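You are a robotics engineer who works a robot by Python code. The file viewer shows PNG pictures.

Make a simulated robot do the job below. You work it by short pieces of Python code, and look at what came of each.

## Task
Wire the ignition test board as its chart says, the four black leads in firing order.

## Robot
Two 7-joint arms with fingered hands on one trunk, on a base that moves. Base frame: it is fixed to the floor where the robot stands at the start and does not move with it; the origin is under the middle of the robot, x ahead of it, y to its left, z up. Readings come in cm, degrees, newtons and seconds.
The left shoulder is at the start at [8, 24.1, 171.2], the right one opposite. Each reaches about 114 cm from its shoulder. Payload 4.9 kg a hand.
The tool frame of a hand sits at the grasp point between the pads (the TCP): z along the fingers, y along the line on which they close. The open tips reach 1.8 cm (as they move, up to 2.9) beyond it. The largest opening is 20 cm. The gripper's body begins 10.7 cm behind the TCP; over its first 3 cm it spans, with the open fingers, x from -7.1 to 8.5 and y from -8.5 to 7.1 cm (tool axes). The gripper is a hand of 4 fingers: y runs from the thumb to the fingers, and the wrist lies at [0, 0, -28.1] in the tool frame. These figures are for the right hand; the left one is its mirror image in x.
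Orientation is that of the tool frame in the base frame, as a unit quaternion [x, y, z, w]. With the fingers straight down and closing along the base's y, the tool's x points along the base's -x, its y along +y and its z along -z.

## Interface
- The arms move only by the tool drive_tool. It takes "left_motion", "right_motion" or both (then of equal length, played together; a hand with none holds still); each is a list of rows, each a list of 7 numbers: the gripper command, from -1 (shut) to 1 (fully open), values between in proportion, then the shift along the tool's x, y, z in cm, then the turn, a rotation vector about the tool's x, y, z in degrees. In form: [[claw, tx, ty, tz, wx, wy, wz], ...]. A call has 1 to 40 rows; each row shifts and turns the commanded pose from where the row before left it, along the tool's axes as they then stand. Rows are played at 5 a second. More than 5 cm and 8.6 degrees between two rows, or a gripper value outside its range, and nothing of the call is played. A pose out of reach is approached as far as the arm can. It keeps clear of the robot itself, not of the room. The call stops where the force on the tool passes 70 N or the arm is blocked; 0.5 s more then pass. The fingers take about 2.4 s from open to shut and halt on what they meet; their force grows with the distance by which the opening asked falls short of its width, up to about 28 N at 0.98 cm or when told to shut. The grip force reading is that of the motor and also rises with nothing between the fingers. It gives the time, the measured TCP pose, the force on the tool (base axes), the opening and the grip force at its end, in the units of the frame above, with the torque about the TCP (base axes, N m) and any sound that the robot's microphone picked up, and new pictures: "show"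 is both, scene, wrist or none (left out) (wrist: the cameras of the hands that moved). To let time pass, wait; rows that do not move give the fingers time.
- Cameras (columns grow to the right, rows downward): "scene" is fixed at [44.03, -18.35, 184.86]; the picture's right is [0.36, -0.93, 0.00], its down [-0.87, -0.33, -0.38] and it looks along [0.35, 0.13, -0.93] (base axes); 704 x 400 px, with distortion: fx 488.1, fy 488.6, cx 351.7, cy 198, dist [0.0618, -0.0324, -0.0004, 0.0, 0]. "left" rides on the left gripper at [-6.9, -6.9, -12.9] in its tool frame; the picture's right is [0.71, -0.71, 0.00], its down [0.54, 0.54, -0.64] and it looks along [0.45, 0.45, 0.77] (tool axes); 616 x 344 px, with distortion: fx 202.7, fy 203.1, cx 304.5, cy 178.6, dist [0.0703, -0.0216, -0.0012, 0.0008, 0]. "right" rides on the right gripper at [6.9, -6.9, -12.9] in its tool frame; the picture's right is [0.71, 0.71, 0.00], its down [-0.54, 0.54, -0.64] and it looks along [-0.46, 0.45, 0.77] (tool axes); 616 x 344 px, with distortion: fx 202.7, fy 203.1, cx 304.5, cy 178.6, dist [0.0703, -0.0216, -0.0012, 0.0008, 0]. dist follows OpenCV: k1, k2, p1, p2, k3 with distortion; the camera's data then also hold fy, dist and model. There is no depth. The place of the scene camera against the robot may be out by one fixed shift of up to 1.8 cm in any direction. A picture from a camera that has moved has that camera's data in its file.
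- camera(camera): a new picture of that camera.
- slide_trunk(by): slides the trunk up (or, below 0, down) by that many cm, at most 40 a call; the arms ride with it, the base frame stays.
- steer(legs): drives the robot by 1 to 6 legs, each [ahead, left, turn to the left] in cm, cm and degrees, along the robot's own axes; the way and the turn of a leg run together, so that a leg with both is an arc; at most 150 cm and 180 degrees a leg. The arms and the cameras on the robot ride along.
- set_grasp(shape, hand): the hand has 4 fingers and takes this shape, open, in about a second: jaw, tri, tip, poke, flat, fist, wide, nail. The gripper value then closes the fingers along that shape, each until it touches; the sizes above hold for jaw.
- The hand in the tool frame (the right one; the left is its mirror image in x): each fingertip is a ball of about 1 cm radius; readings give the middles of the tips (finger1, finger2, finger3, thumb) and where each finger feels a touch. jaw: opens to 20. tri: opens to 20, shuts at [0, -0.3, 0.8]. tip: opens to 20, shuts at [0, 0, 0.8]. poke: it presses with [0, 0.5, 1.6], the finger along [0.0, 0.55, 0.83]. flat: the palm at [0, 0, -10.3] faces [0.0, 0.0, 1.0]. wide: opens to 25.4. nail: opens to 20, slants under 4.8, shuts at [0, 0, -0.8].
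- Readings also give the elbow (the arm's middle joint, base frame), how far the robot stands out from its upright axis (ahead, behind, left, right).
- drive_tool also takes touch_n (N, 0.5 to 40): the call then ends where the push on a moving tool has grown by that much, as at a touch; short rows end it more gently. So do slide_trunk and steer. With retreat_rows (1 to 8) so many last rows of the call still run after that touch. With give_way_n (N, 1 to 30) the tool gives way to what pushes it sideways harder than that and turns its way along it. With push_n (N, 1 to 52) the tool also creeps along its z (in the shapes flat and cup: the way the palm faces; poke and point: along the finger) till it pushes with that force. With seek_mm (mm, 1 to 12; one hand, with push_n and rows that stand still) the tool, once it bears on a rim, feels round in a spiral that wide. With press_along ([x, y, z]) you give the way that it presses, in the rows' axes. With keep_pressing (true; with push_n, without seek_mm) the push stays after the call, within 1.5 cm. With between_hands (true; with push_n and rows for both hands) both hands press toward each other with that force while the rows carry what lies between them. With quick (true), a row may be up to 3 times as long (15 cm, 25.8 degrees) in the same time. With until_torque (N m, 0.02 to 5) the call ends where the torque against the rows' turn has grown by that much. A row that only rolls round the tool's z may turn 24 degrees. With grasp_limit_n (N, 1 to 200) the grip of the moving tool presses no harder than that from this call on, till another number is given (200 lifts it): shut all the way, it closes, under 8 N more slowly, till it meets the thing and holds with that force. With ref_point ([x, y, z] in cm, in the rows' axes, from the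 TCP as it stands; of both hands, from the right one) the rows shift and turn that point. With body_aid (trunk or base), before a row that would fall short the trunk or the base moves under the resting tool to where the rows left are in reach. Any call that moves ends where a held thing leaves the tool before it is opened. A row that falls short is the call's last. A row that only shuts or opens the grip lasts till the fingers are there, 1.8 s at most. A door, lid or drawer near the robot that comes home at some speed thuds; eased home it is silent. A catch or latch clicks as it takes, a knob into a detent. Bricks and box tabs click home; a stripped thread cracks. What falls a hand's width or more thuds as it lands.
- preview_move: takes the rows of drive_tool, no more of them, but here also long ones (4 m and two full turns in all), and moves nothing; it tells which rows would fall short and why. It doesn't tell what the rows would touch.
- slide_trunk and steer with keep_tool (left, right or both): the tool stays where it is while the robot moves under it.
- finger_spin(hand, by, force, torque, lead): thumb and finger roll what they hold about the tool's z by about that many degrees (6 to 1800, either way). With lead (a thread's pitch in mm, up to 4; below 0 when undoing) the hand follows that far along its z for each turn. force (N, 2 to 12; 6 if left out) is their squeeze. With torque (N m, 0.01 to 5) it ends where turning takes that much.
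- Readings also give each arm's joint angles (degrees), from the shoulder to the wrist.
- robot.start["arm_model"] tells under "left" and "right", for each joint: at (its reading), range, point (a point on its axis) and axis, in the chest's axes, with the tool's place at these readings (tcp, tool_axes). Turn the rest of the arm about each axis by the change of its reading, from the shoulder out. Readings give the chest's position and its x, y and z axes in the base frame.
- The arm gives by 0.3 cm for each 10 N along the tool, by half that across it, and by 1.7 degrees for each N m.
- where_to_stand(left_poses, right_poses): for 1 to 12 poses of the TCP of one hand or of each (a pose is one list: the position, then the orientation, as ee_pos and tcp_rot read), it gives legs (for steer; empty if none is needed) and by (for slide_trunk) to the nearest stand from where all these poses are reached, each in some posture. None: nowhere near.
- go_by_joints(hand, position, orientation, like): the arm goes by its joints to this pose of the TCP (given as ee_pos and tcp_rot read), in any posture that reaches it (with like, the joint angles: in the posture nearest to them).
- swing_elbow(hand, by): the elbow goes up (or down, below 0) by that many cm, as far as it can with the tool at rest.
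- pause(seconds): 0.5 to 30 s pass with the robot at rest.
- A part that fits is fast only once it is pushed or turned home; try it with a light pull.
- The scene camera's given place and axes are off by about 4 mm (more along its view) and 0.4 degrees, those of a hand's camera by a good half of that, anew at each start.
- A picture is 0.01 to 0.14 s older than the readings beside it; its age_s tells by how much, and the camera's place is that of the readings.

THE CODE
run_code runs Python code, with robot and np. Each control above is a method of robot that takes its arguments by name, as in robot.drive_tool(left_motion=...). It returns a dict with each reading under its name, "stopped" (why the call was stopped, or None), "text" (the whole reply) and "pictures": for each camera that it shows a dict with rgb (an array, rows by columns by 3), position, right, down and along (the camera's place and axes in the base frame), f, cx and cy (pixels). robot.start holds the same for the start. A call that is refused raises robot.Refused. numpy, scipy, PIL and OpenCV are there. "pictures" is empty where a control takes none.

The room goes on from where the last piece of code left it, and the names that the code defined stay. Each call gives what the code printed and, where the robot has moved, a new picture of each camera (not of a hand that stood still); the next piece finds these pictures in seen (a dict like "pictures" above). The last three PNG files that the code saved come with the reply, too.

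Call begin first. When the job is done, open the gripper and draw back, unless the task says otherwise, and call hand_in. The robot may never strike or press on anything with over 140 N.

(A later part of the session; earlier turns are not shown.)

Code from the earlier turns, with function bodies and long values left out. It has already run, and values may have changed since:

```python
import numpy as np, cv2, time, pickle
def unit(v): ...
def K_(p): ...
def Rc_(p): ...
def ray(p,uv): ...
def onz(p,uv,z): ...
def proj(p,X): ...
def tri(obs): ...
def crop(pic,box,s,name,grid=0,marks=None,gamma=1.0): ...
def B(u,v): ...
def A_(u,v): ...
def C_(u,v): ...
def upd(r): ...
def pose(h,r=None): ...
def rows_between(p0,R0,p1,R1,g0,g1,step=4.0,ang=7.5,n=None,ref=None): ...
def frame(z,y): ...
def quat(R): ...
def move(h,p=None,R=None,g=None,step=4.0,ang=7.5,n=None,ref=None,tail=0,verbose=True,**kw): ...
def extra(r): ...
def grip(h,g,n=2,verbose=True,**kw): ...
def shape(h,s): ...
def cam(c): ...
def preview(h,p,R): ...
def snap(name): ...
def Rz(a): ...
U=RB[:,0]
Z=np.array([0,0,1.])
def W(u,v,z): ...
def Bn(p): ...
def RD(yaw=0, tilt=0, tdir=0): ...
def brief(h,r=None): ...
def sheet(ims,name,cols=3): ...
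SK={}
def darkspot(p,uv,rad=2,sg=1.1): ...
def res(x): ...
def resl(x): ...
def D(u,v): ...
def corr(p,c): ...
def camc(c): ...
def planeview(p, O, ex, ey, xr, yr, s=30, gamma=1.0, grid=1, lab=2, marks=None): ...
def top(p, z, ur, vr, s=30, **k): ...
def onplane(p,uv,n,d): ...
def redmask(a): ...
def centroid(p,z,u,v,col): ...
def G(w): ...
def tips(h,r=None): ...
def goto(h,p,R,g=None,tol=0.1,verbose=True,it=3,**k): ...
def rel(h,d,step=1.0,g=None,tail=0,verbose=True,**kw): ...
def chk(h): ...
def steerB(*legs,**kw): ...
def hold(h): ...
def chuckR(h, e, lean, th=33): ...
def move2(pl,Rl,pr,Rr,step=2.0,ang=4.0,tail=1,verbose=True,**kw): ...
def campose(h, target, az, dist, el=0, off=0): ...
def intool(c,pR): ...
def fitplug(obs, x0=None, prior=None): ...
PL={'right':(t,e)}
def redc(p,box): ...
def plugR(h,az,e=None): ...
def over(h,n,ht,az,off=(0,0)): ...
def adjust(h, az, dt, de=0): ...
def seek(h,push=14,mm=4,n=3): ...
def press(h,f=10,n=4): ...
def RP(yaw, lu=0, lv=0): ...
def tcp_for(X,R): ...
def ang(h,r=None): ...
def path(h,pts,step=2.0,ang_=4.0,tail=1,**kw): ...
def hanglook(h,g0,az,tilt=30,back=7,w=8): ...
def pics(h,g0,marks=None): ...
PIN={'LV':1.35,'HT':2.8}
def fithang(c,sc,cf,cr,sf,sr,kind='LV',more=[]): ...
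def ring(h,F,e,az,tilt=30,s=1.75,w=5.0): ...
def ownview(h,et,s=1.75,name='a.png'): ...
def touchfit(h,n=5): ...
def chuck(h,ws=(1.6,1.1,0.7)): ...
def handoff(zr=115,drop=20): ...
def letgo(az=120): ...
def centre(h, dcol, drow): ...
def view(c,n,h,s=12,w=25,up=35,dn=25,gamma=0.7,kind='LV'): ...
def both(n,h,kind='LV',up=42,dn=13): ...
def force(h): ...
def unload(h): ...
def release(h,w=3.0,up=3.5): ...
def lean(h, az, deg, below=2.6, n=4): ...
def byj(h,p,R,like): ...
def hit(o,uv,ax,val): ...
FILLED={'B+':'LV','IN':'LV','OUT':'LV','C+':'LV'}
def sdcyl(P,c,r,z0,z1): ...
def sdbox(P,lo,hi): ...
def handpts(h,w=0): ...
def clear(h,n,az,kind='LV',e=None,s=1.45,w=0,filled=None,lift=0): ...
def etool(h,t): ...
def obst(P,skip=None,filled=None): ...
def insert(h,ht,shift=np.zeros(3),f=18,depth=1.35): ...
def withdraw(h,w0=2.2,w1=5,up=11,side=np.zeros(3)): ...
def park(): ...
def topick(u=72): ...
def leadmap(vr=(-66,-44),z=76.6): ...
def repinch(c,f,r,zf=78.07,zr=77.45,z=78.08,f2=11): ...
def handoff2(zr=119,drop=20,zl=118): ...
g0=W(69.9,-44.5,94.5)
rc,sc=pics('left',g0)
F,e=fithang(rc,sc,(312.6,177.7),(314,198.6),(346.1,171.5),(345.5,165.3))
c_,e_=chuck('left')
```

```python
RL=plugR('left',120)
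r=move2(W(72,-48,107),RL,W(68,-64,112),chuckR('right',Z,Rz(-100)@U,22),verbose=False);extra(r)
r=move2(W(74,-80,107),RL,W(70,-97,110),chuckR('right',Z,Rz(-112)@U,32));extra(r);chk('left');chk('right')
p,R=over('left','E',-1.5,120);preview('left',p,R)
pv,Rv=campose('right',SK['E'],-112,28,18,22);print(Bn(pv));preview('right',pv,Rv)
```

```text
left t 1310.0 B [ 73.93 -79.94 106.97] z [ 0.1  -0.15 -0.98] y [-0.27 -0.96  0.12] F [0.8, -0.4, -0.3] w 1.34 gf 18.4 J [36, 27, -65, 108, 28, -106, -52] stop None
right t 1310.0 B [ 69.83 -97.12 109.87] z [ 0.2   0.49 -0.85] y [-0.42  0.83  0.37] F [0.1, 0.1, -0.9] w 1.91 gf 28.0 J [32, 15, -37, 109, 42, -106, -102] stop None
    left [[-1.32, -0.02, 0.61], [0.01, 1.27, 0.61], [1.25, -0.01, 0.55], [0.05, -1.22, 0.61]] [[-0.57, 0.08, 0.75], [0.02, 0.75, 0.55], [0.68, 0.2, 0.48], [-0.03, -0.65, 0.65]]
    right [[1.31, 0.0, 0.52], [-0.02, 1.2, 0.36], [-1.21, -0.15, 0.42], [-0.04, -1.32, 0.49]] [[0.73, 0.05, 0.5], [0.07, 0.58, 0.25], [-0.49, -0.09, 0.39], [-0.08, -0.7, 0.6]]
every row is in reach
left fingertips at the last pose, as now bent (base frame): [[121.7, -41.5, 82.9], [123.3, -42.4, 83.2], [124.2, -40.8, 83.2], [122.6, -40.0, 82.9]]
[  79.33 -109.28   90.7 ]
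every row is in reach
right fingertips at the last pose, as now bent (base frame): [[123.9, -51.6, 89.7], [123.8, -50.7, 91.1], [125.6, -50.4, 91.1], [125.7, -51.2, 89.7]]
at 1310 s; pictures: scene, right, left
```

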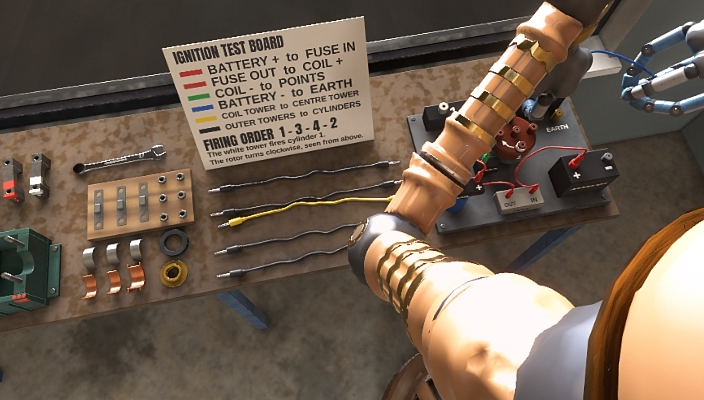

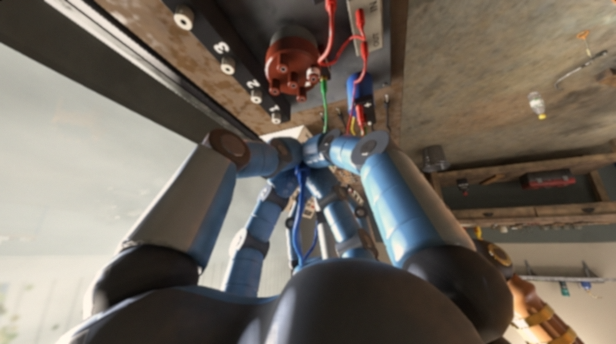

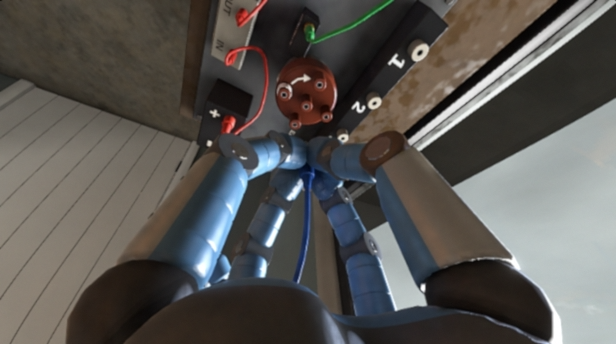

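```python
sc=camc('scene');crop(sc,(560,0,704,260),4,'a.png',gamma=0.5,grid=20)
for q in((620,135),(650,130),(680,150),(700,170)):print(q,Bn(onz(sc,q,0)))
crop(camc('left'),(0,60,300,344),4,'b.png',gamma=0.5,grid=20)
```

```text
(620, 135) [ 111.04 -169.19    0.  ]
(650, 130) [ 110.93 -182.26    0.  ]
(680, 150) [  99.64 -190.26    0.  ]
(700, 170) [  89.54 -194.08    0.  ]
at 1310 s; pictures: a.png, b.png
```

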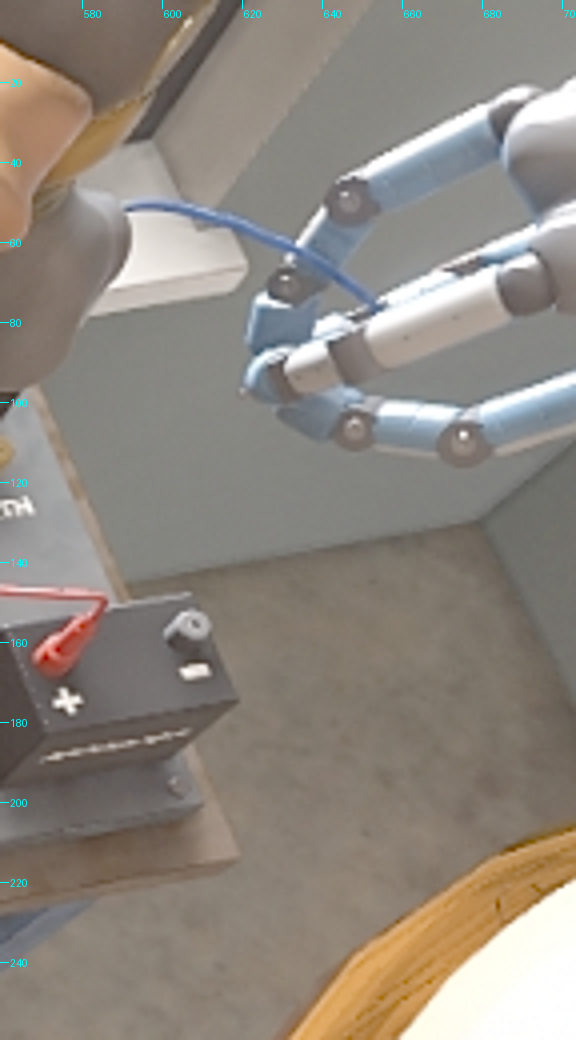

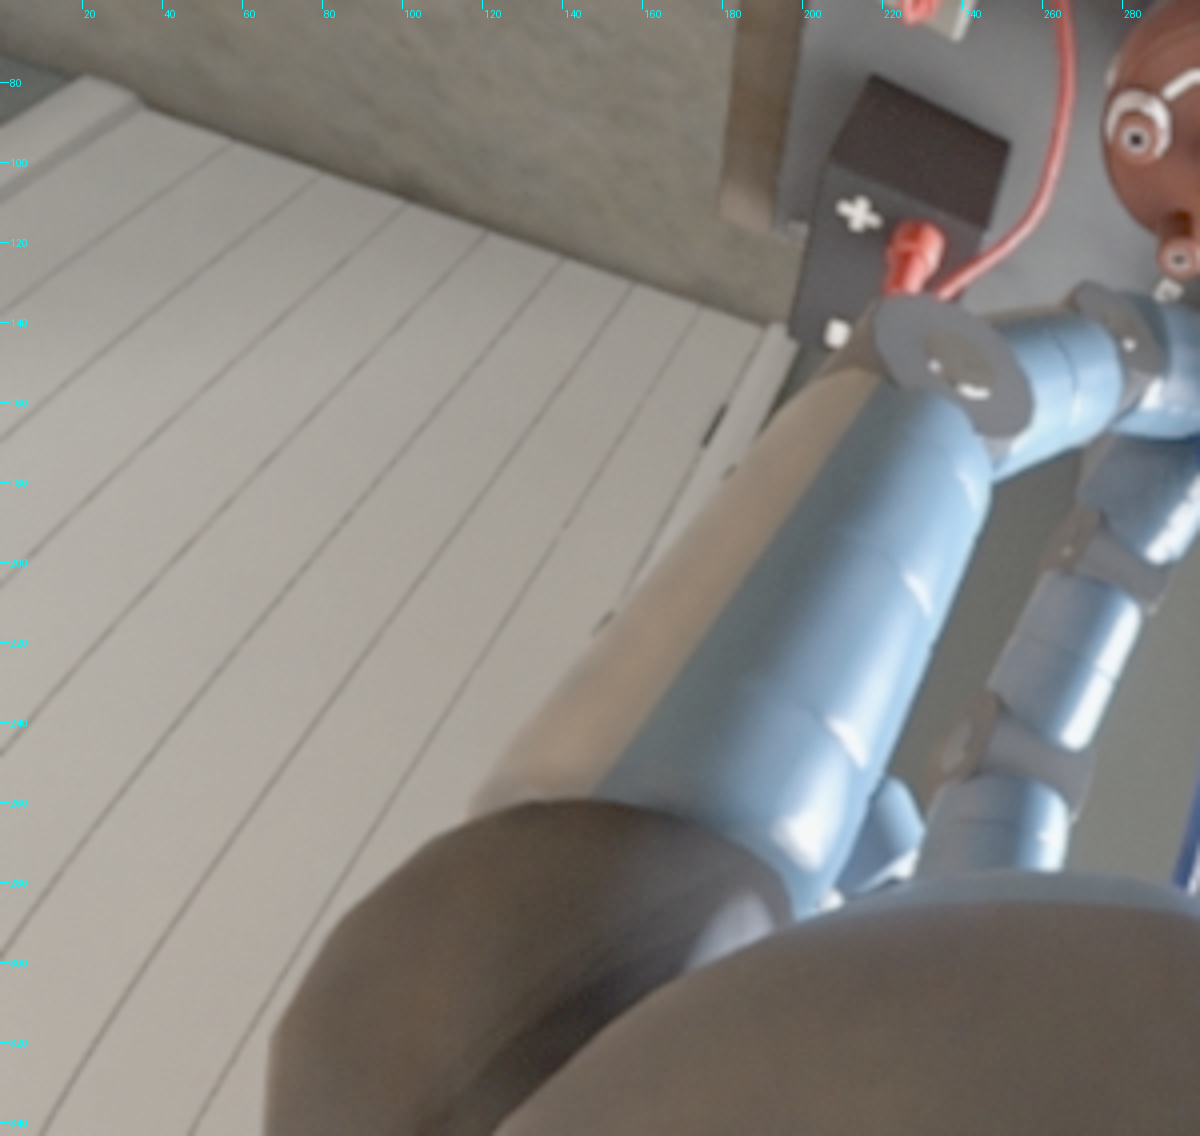

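```python
pv,Rv=campose('right',SK['E'],-112,29,18,22)
p,R=over('left','E',14,120)
r=move2(p,R,pv+W(-2,-4,11),Rv,step=2,verbose=False);extra(r)
p,R=over('left','E',2,120)
r=move2(p+2*Z,R,pv,Rv,step=1.2);extra(r)
goto('left',p,R,step=0.6,it=2,touch_n=4)
both('E','left',up=46,dn=14)
```

```text
left t 1316.6 B [ 82.98 -99.4   89.11] z [ 0.1  -0.15 -0.98] y [-0.27 -0.96  0.11] F [0.3, 0.2, 0.5] w 1.27 gf 16.1 J [-2, 43, -55, 49, 35, -69, -50] stop None
right t 1316.6 B [  79.09 -110.04   91.15] z [ 0.3   0.75 -0.59] y [-0.5   0.65  0.57] F [0.6, 0.2, 0.4] w 1.9 gf 27.9 J [29, 30, -25, 47, 67, -82, -146] stop None
left t 1321.2 B [ 83.13 -99.36  87.18] z [ 0.1  -0.15 -0.98] y [-0.26 -0.96  0.12] F [0.0, 0.4, 0.6] w 1.26 gf 15.4 J [-4, 43, -55, 45, 36, -66, -51] stop None
E marks [303.3   96.27 303.7  111.61 303.75 121.85] px/cm 7.34 right az 158
E marks [303.02 128.96 302.77 142.07 302.85 152.17] px/cm 10.17 right az 30
at 1321 s; pictures: scene, right, left, a.png
```

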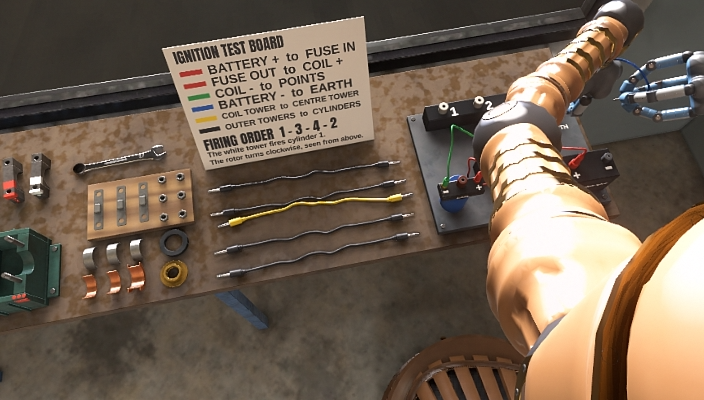

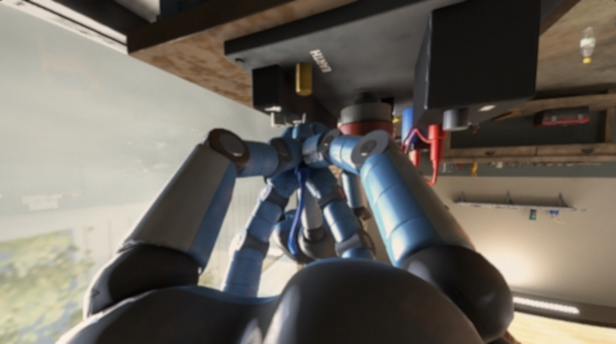

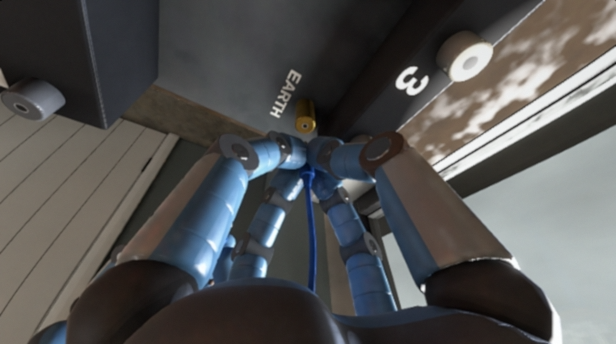

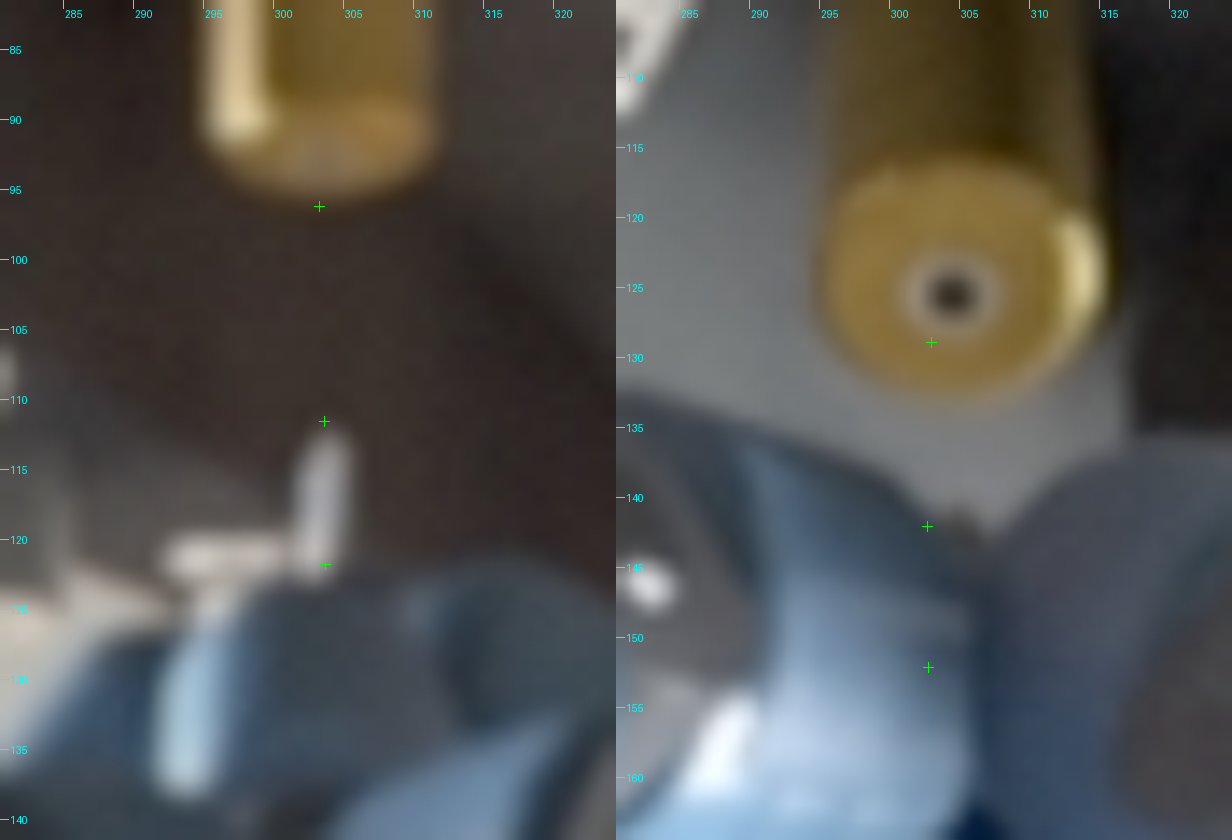

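```python
rel('left',-1.7*Z,0.4,tail=3,verbose=False);c_,e_=touchfit('left',8)
sheet([crop(camc('right'),(285,85,325,140),16,None,grid=5,gamma=0.6),crop(camc('left'),(285,120,325,200),11,None,grid=5,gamma=0.6)],'a.png',2)
```

```text
left touching [ True  True  True  True] gf 16.6 tips [-1.26 -0.02  0.59  0.01  1.27  0.61  1.38  0.    0.69  0.05 -1.22  0.61] 
   centre [0.05 0.09 0.63] e [ 0.15  0.2  -0.97] tilt 14.5
at 1327 s; pictures: scene, left, a.png
```

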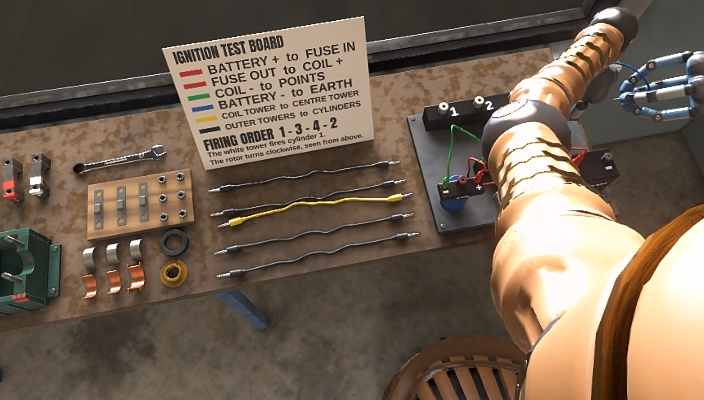

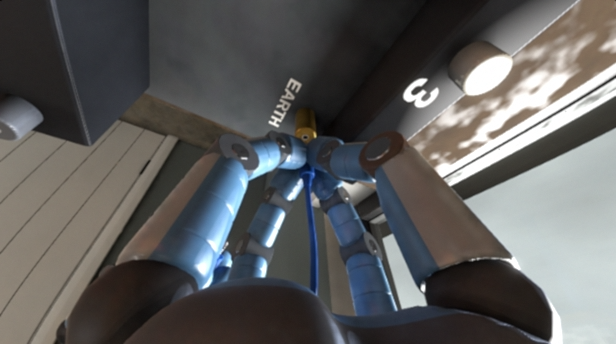

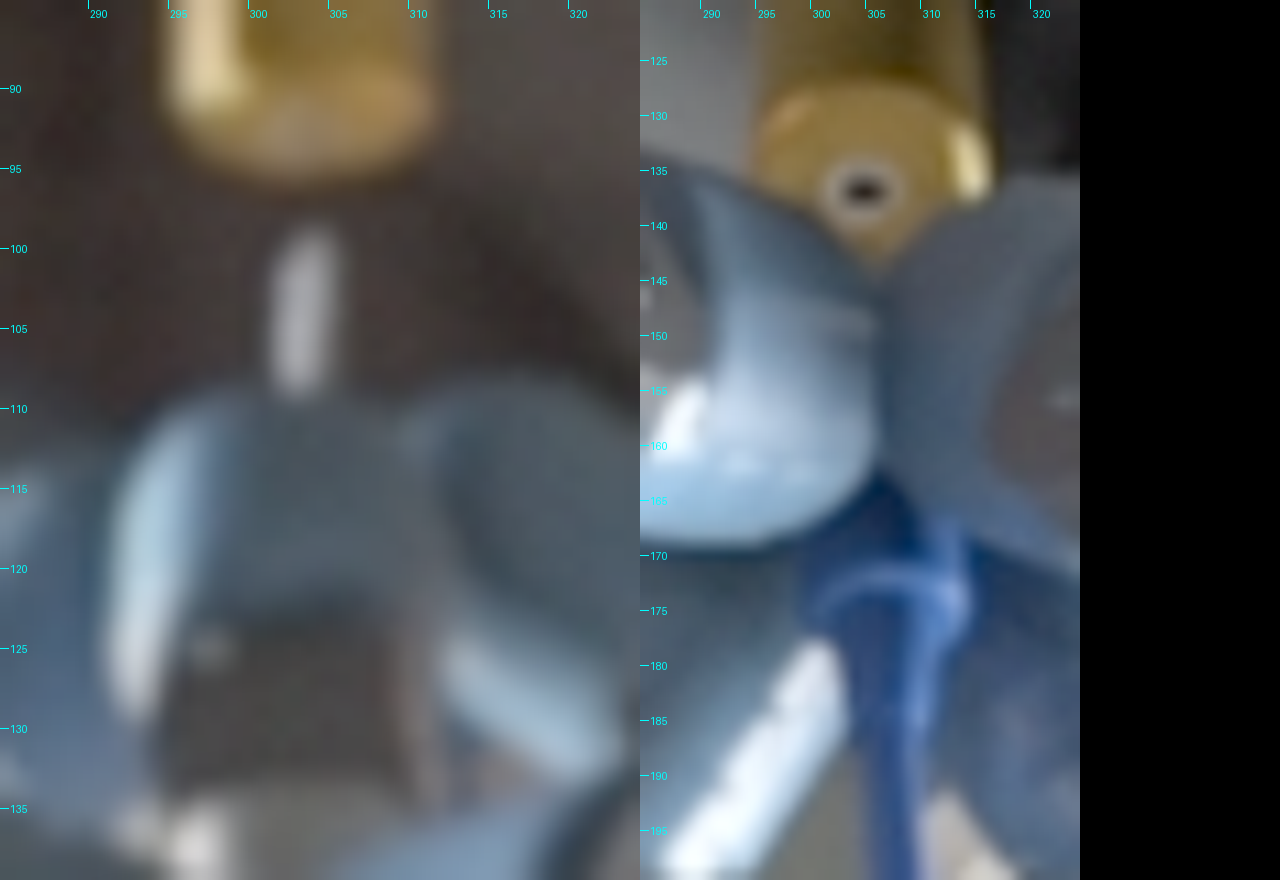

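```python
def solve2(a1,d1,a2,d2):
    A=np.array([[np.cos(np.radians(a)),np.sin(np.radians(a))] for a in(a1,a2)]);x=np.linalg.solve(A,[d1,d2]);return W(x[0],x[1],0)
def two(h,rv=(285,85,325,140),ro=(285,120,325,200),g=0.6):
    o='left' if h=='right' else 'right';cv=camc(o);co=camc(h)
    print('right az: viewer',round(np.degrees(np.arctan2(*Bn(cv['right'])[[1,0]]))),'own',round(np.degrees(np.arctan2(*Bn(co['right'])[[1,0]]))))
    sheet([crop(cv,rv,880//(rv[3]-rv[1]),None,grid=5,gamma=g),crop(co,ro,880//(ro[3]-ro[1]),None,grid=5,gamma=g)],'a.png',2)
lean('left',137,5.5,below=2.7)
rel('left',solve2(158,-0.1,30,-0.05),0.3,tail=3,verbose=False)
two('left')
```

```text
left t 1329.1 B [ 82.9  -99.17  85.59] z [ 0.16 -0.21 -0.96] y [-0.27 -0.95  0.16] F [0.1, 0.0, -0.1] w 1.26 gf 15.8 J [-1, 39, -56, 50, 32, -61, -50] stop None
right az: viewer 158 own 30
at 1330 s; pictures: scene, left, a.png
```

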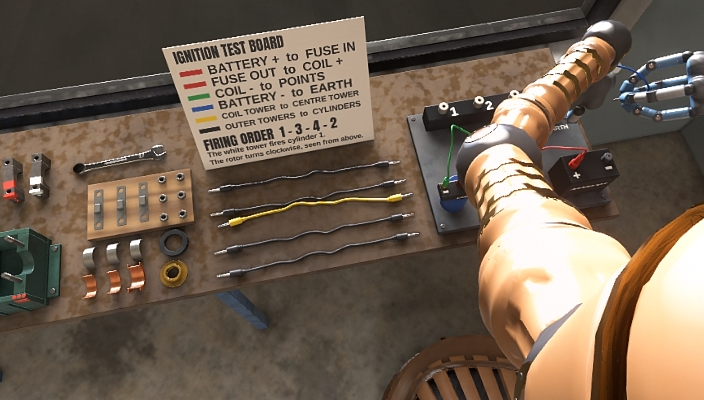

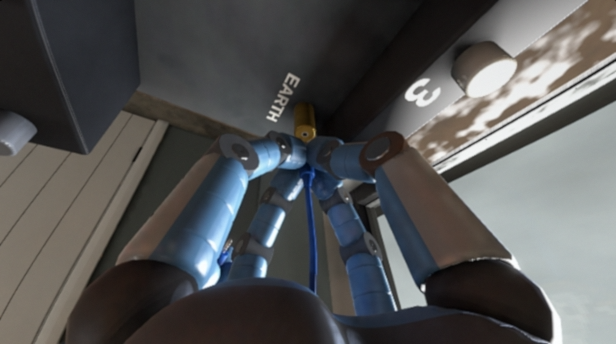

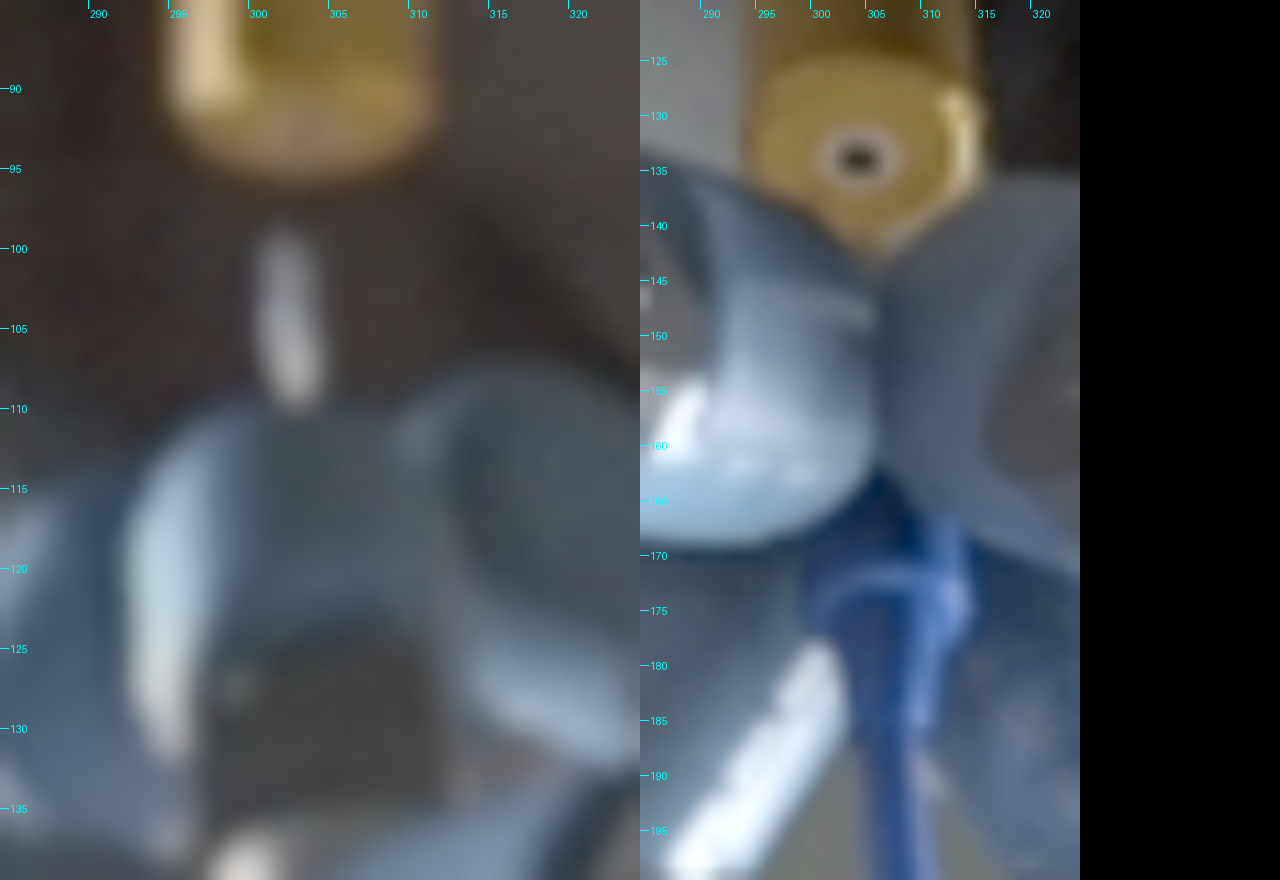

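```python
lean('left',-43,2.3,below=2.7)
insert('left',0.9,solve2(158,0.12,30,-0.07))
two('left')
```

```text
left t 1332.1 B [ 83.01 -99.36  85.6 ] z [ 0.14 -0.19 -0.97] y [-0.27 -0.95  0.14] F [-0.1, 0.4, 0.2] w 1.26 gf 15.6 J [-3, 41, -55, 46, 33, -62, -51] stop None
touch after 1.17 True
left t 1338.0 B [ 82.95 -99.41  83.78] z [ 0.14 -0.18 -0.97] y [-0.27 -0.95  0.14] F [-0.2, 1.8, 6.1] w 1.3 gf 18.4 J [-5, 42, -54, 41, 34, -59, -52] stop None
   went [ 0.02 -0.14 -0.65] [[-0.66, -0.04, 0.75], [0.18, 0.71, 0.56], [0.71, 0.08, 0.54], [0.08, -0.57, 0.68]]
depth 0.92
left t 1340.5 B [ 83.12 -99.45  83.18] z [ 0.14 -0.18 -0.97] y [-0.27 -0.95  0.14] F [-2.0, 2.3, 18.0] w 1.39 gf 19.0 J [-7, 42, -54, 38, 35, -57, -53] stop None
   >> heard: snap
   went [ 0.18 -0.04 -0.6 ] [[-0.56, 0.01, 0.7], [0.1, 0.67, 0.54], [0.77, 0.09, 0.49], [0.13, -0.59, 0.62]]
depth 1.52
right az: viewer 158 own 30
at 1341 s; pictures: scene, left, a.png
```

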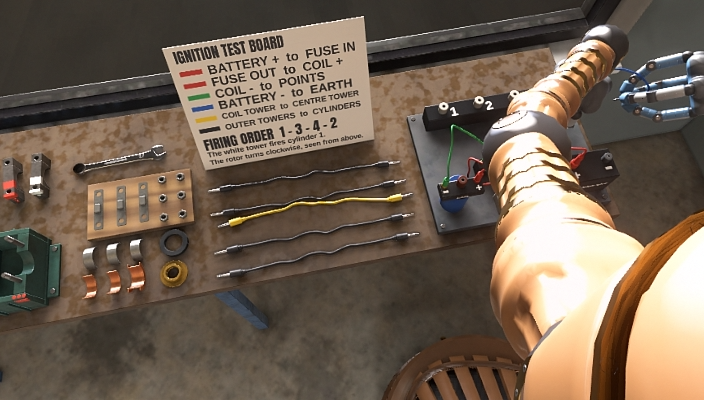

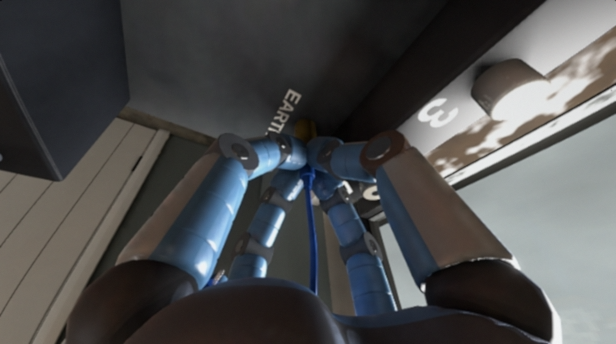

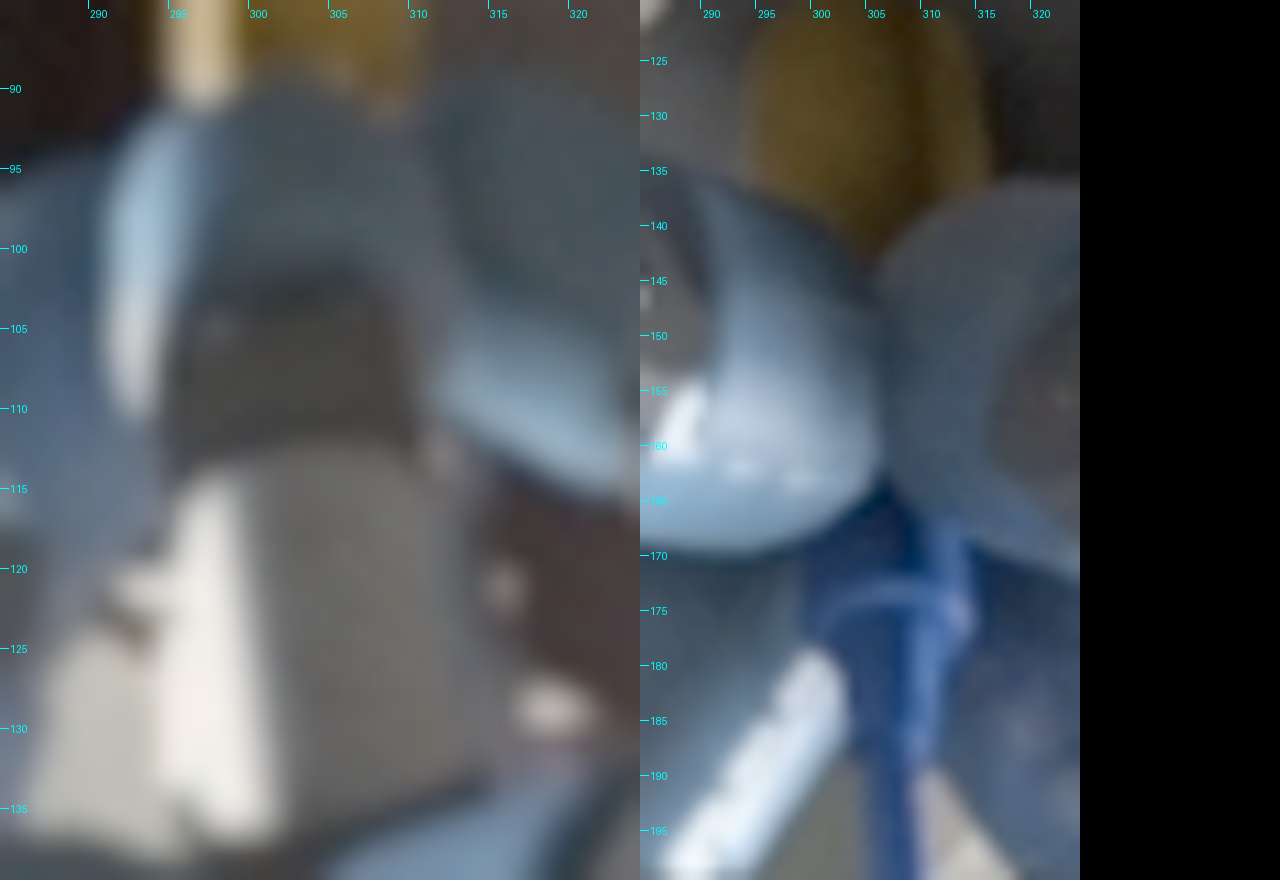

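```python
FILLED['E']='LV'
unload('left')
r=move('right',W(86,-112,95),chuckR('right',Z,Rz(-95)@U,42),step=1,touch_n=5);extra(r)
r=withdraw('left',w0=2.0,up=15,side=W(-2,3,0))
sheet([crop(camc('right'),(200,0,440,260),3,None,gamma=0.7),crop(camc('left'),(180,0,420,260),3,None,gamma=0.7)],'a.png',2)
```

```text
force [3.4 0.9 1.2]
right t 1347.9 B [  84.65 -111.63   93.75] z [ 0.12  0.69 -0.71] y [-0.62  0.61  0.5 ] F [0.8, 0.3, -1.0] w 1.89 gf 27.9 J [15, 55, -27, 9, 68, -80, -163] stop None
   off by [-1.34 -0.39 -1.25] 5.1
   >> right hand out of reach, approached as far as the arm can: row 8 (row 8: the arm is stretched; short by 0.8 cm and 2.0 degrees)
   >> right hand out of reach, approached as far as the arm can: row 8 (row 8: the arm is stretched; short by 0.8 cm and 2.0 degrees)
force [3.7 0.6 2. ]
left t 1361.6 B [ 80.67 -96.43 100.91] z [ 0.14 -0.18 -0.97] y [-0.27 -0.95  0.14] F [-0.6, 0.5, -0.5] w 5.06 gf 0.0 J [9, 37, -56, 79, 29, -87, -45] stop None
at 1362 s; pictures: scene, right, left, a.png
```

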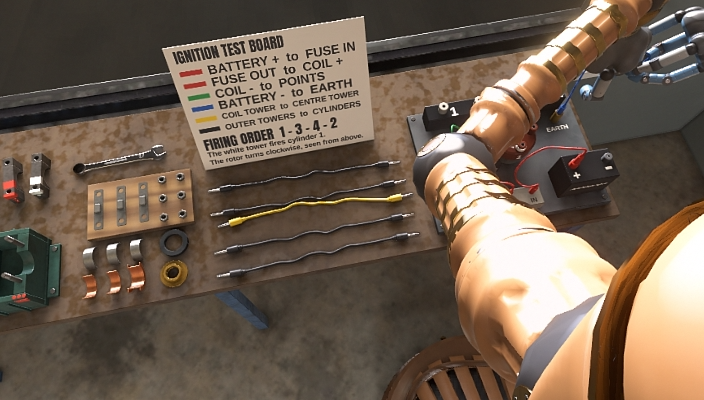

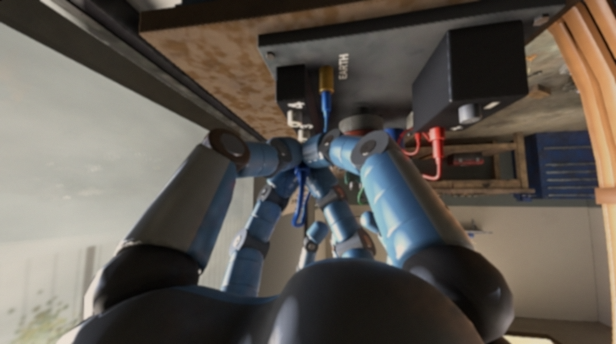

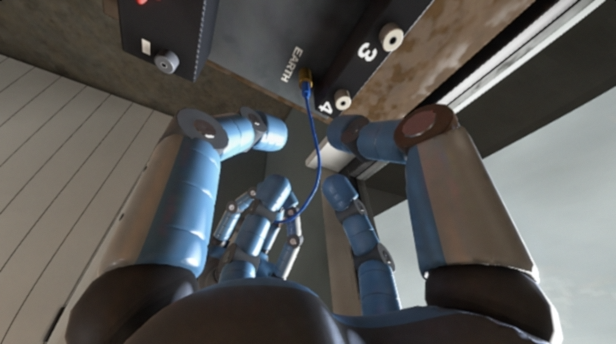

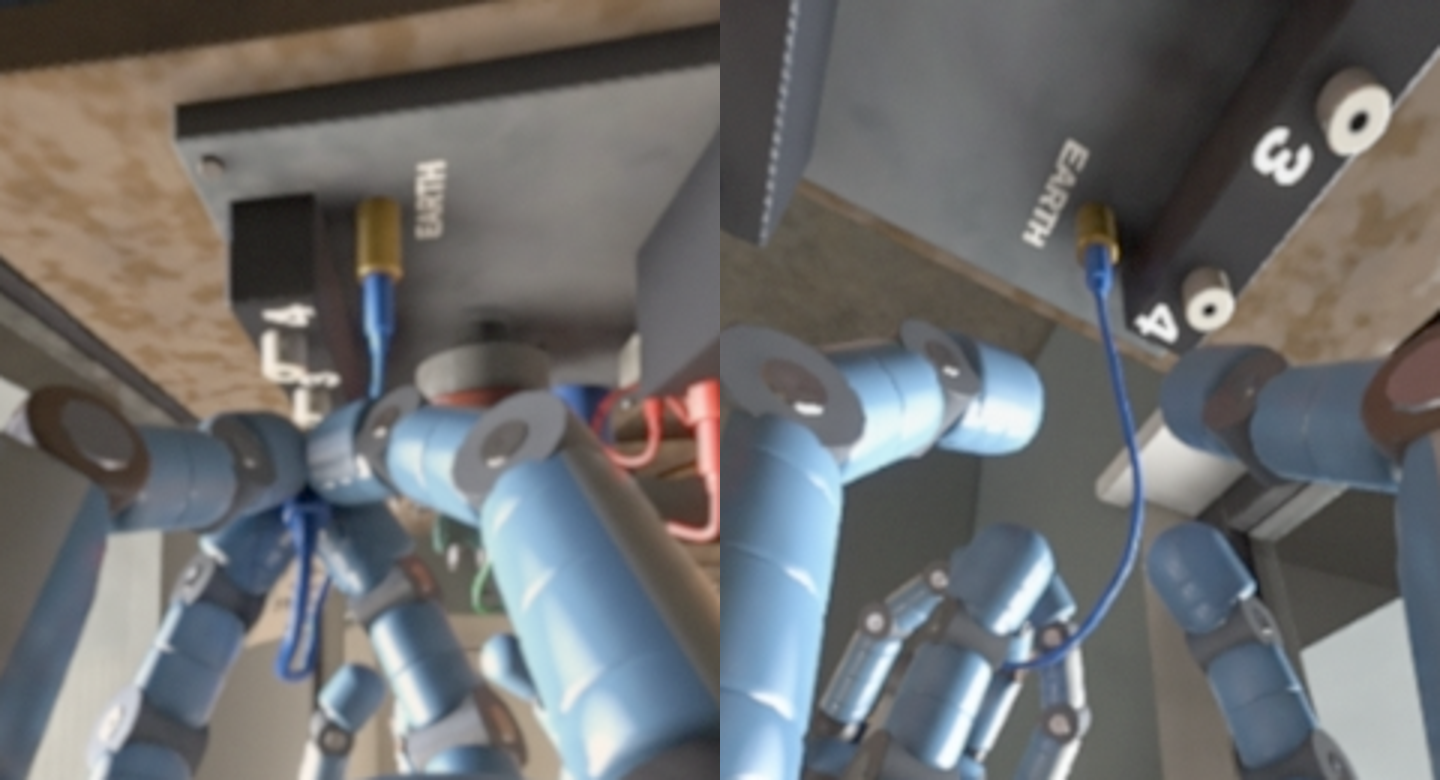

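```python
r=rel('left',W(-3,4,5),1.5,verbose=False)
pv,Rv=campose('left',SK['B-'],120,31,18,22);print(Bn(pv))
r=path('left',[(pv+W(2,5,6),Rv),(pv,Rv)],step=2)
c_,e_=touchfit('right',8);e_=unit(e_+PL['right'][1]);PL['right']=(c_-(PIN['LV']+1.5)*e_,e_)
p,R=over('right','B-',1.2,-155)
r=path('right',[(W(77,-110,97),chuckR('right',Z,Rz(-115)@U,28)),(p+4*Z,R)],step=1.2,touch_n=6)
goto('right',p,R,step=0.6,it=2,touch_n=4)
two('right',rv=(283,82,327,145),ro=(283,115,323,195))
```

```text
[ 60.72 -90.86  97.74]
left t 1368.8 B [ 60.88 -90.92  97.77] z [ 0.4  -0.7  -0.59] y [-0.4  -0.71  0.58] F [0.5, 1.0, 0.5] w 5.06 gf 0.1 J [10, -20, -25, 113, 27, -52, -91] stop None
right touching [ True  True  True  True] gf 28.2 tips [ 1.31  0.    0.52 -0.02  1.2   0.36 -1.21 -0.15  0.42 -0.04 -1.32  0.49] 
   centre [ 0.11 -0.09  0.42] e [-0.01  0.06 -1.  ] tilt 3.5
right t 1382.5 B [  67.18 -102.17   96.46] z [ 0.13  0.04 -0.99] y [0.33 0.94 0.09] F [0.8, -0.3, -0.1] w 1.88 gf 28.1 J [34, 9, -46, 102, 9, -101, -67] stop None
right t 1385.1 B [  67.46 -102.37   92.39] z [ 0.13  0.05 -0.99] y [0.34 0.94 0.09] F [-0.4, -0.5, 0.3] w 1.88 gf 27.8 J [34, 8, -45, 97, 9, -96, -68] stop None
right az: viewer 30 own 115
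at 1385 s; pictures: scene, right, left, a.png
```

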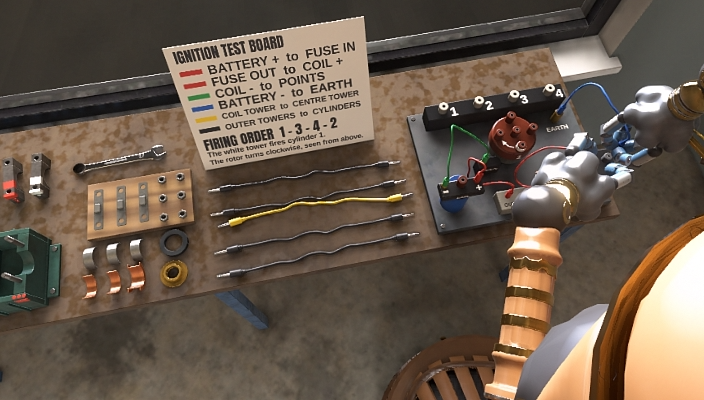

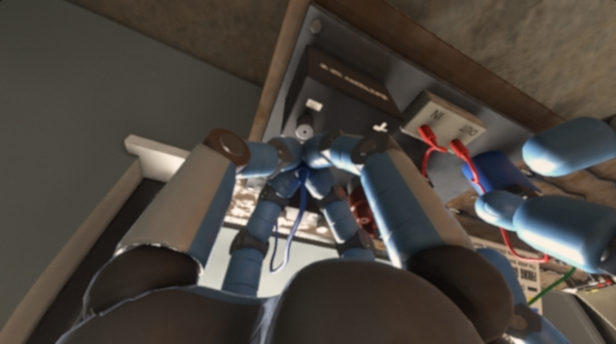

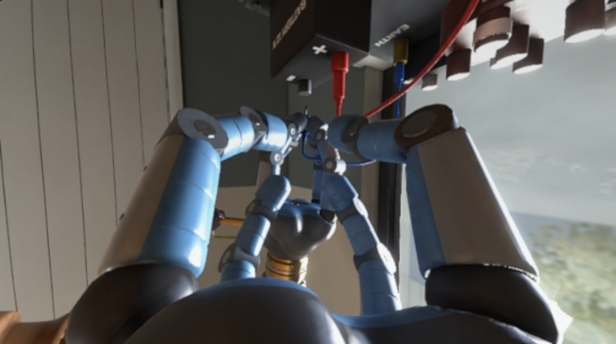

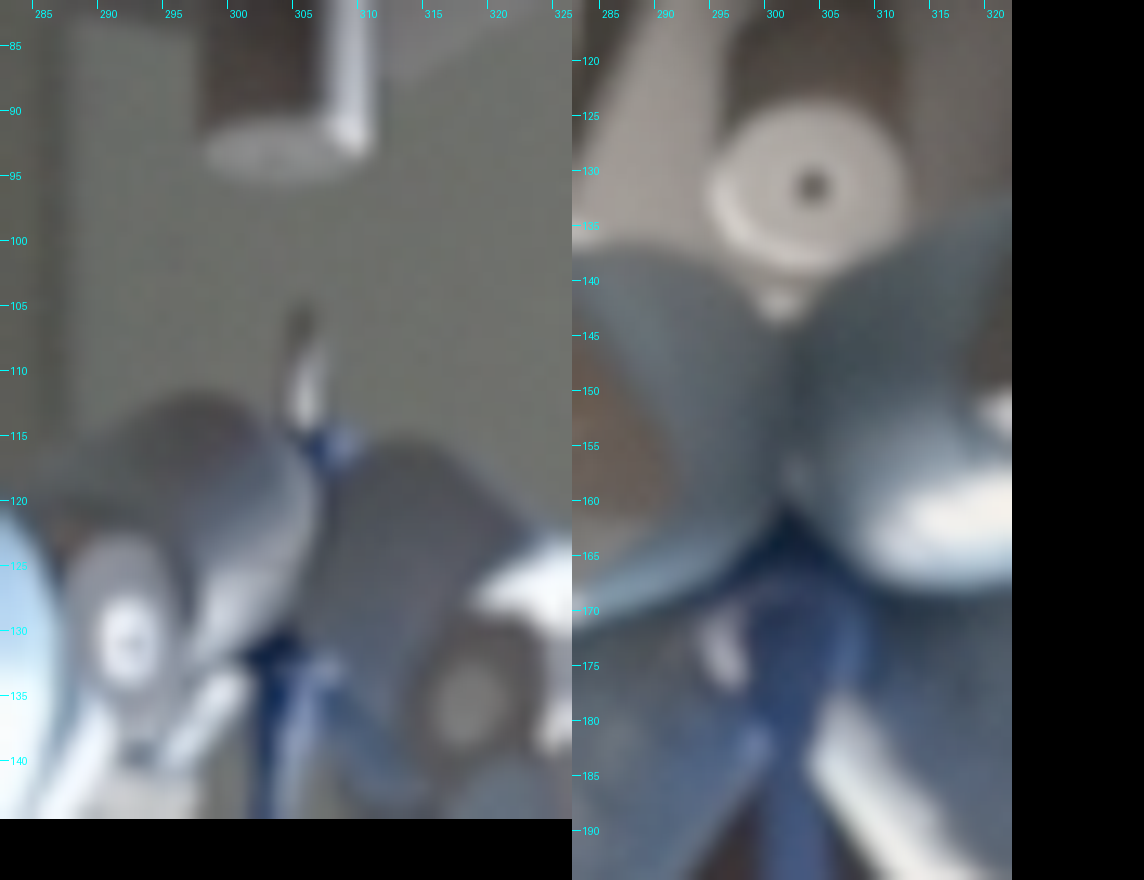

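```python
lean('right',30,3.5,below=2.7)
rel('right',solve2(30,-0.26,115,0.3)-0.9*Z,0.3,tail=3,verbose=False)
two('right',rv=(283,82,327,145),ro=(283,115,323,195))
```

```text
right t 1386.8 B [  67.62 -102.37   92.47] z [ 0.08  0.02 -1.  ] y [0.34 0.94 0.05] F [0.0, 0.5, 0.1] w 1.88 gf 27.8 J [32, 11, -46, 95, 9, -98, -66] stop None
right az: viewer 30 own 115
at 1389 s; pictures: scene, right, a.png
```

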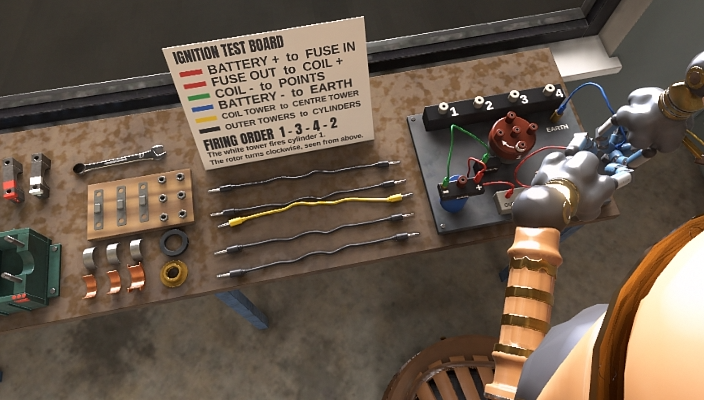

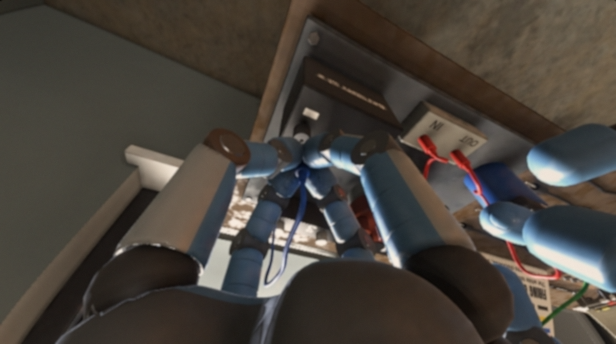

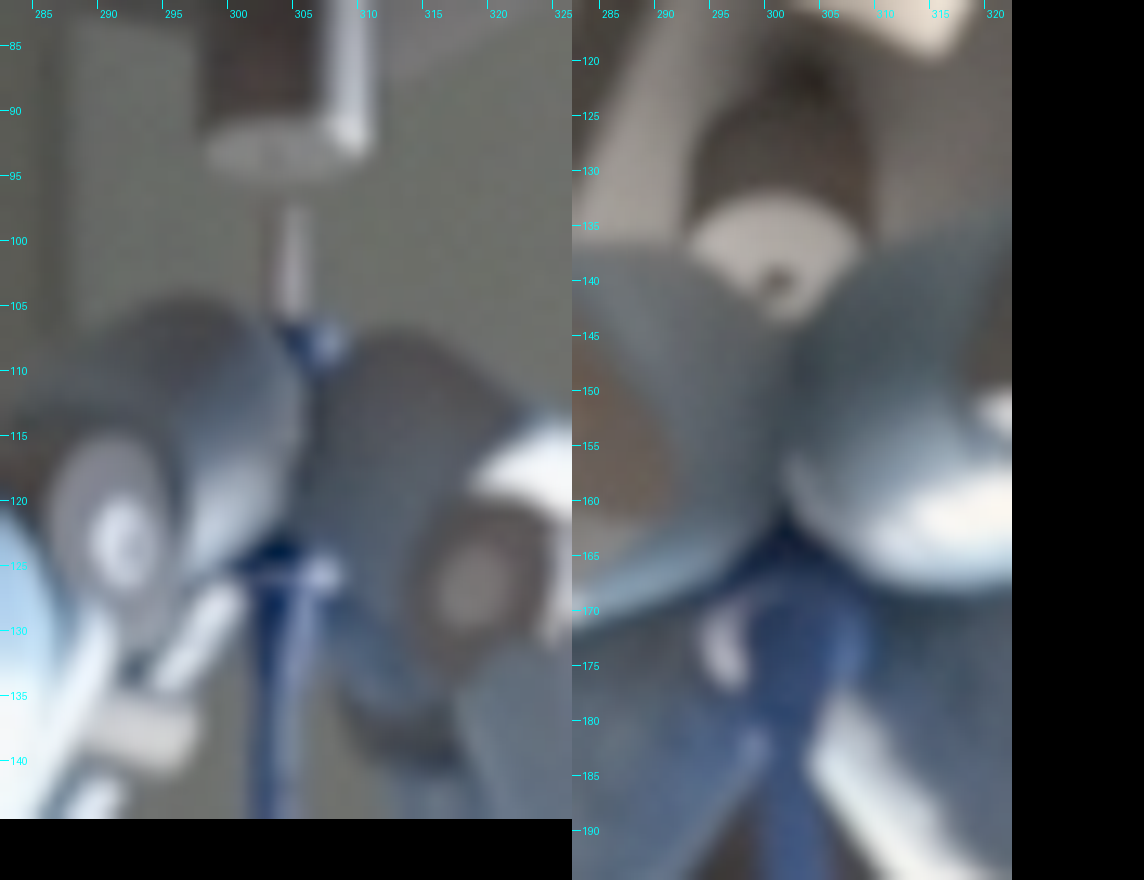

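```python
r=insert('right',0.6,solve2(30,-0.05,115,0))
two('right',rv=(283,75,327,138),ro=(283,115,323,195))
```

```text
touch after 0.69 True
right t 1394.1 B [  67.24 -102.2    90.22] z [ 0.08  0.02 -1.  ] y [0.34 0.94 0.05] F [2.1, -1.7, 4.0] w 1.92 gf 27.6 J [32, 9, -46, 93, 8, -95, -67] stop None
   went [-0.06 -0.04 -0.56] [[0.71, -0.01, 0.48], [0.01, 0.53, 0.27], [-0.51, -0.11, 0.38], [0.04, -0.71, 0.48]]
depth 0.65
right t 1396.2 B [  67.21 -102.25   89.48] z [ 0.08  0.02 -1.  ] y [0.34 0.94 0.05] F [0.6, -1.5, 17.1] w 1.94 gf 28.3 J [32, 9, -46, 92, 8, -94, -67] stop None
   >> heard: snap
   went [-0.03 -0.04 -0.74] [[0.7, 0.0, 0.48], [0.18, 0.49, 0.32], [-0.52, -0.16, 0.41], [0.0, -0.73, 0.41]]
depth 1.39
right az: viewer 30 own 115
at 1396 s; pictures: scene, right, a.png
```

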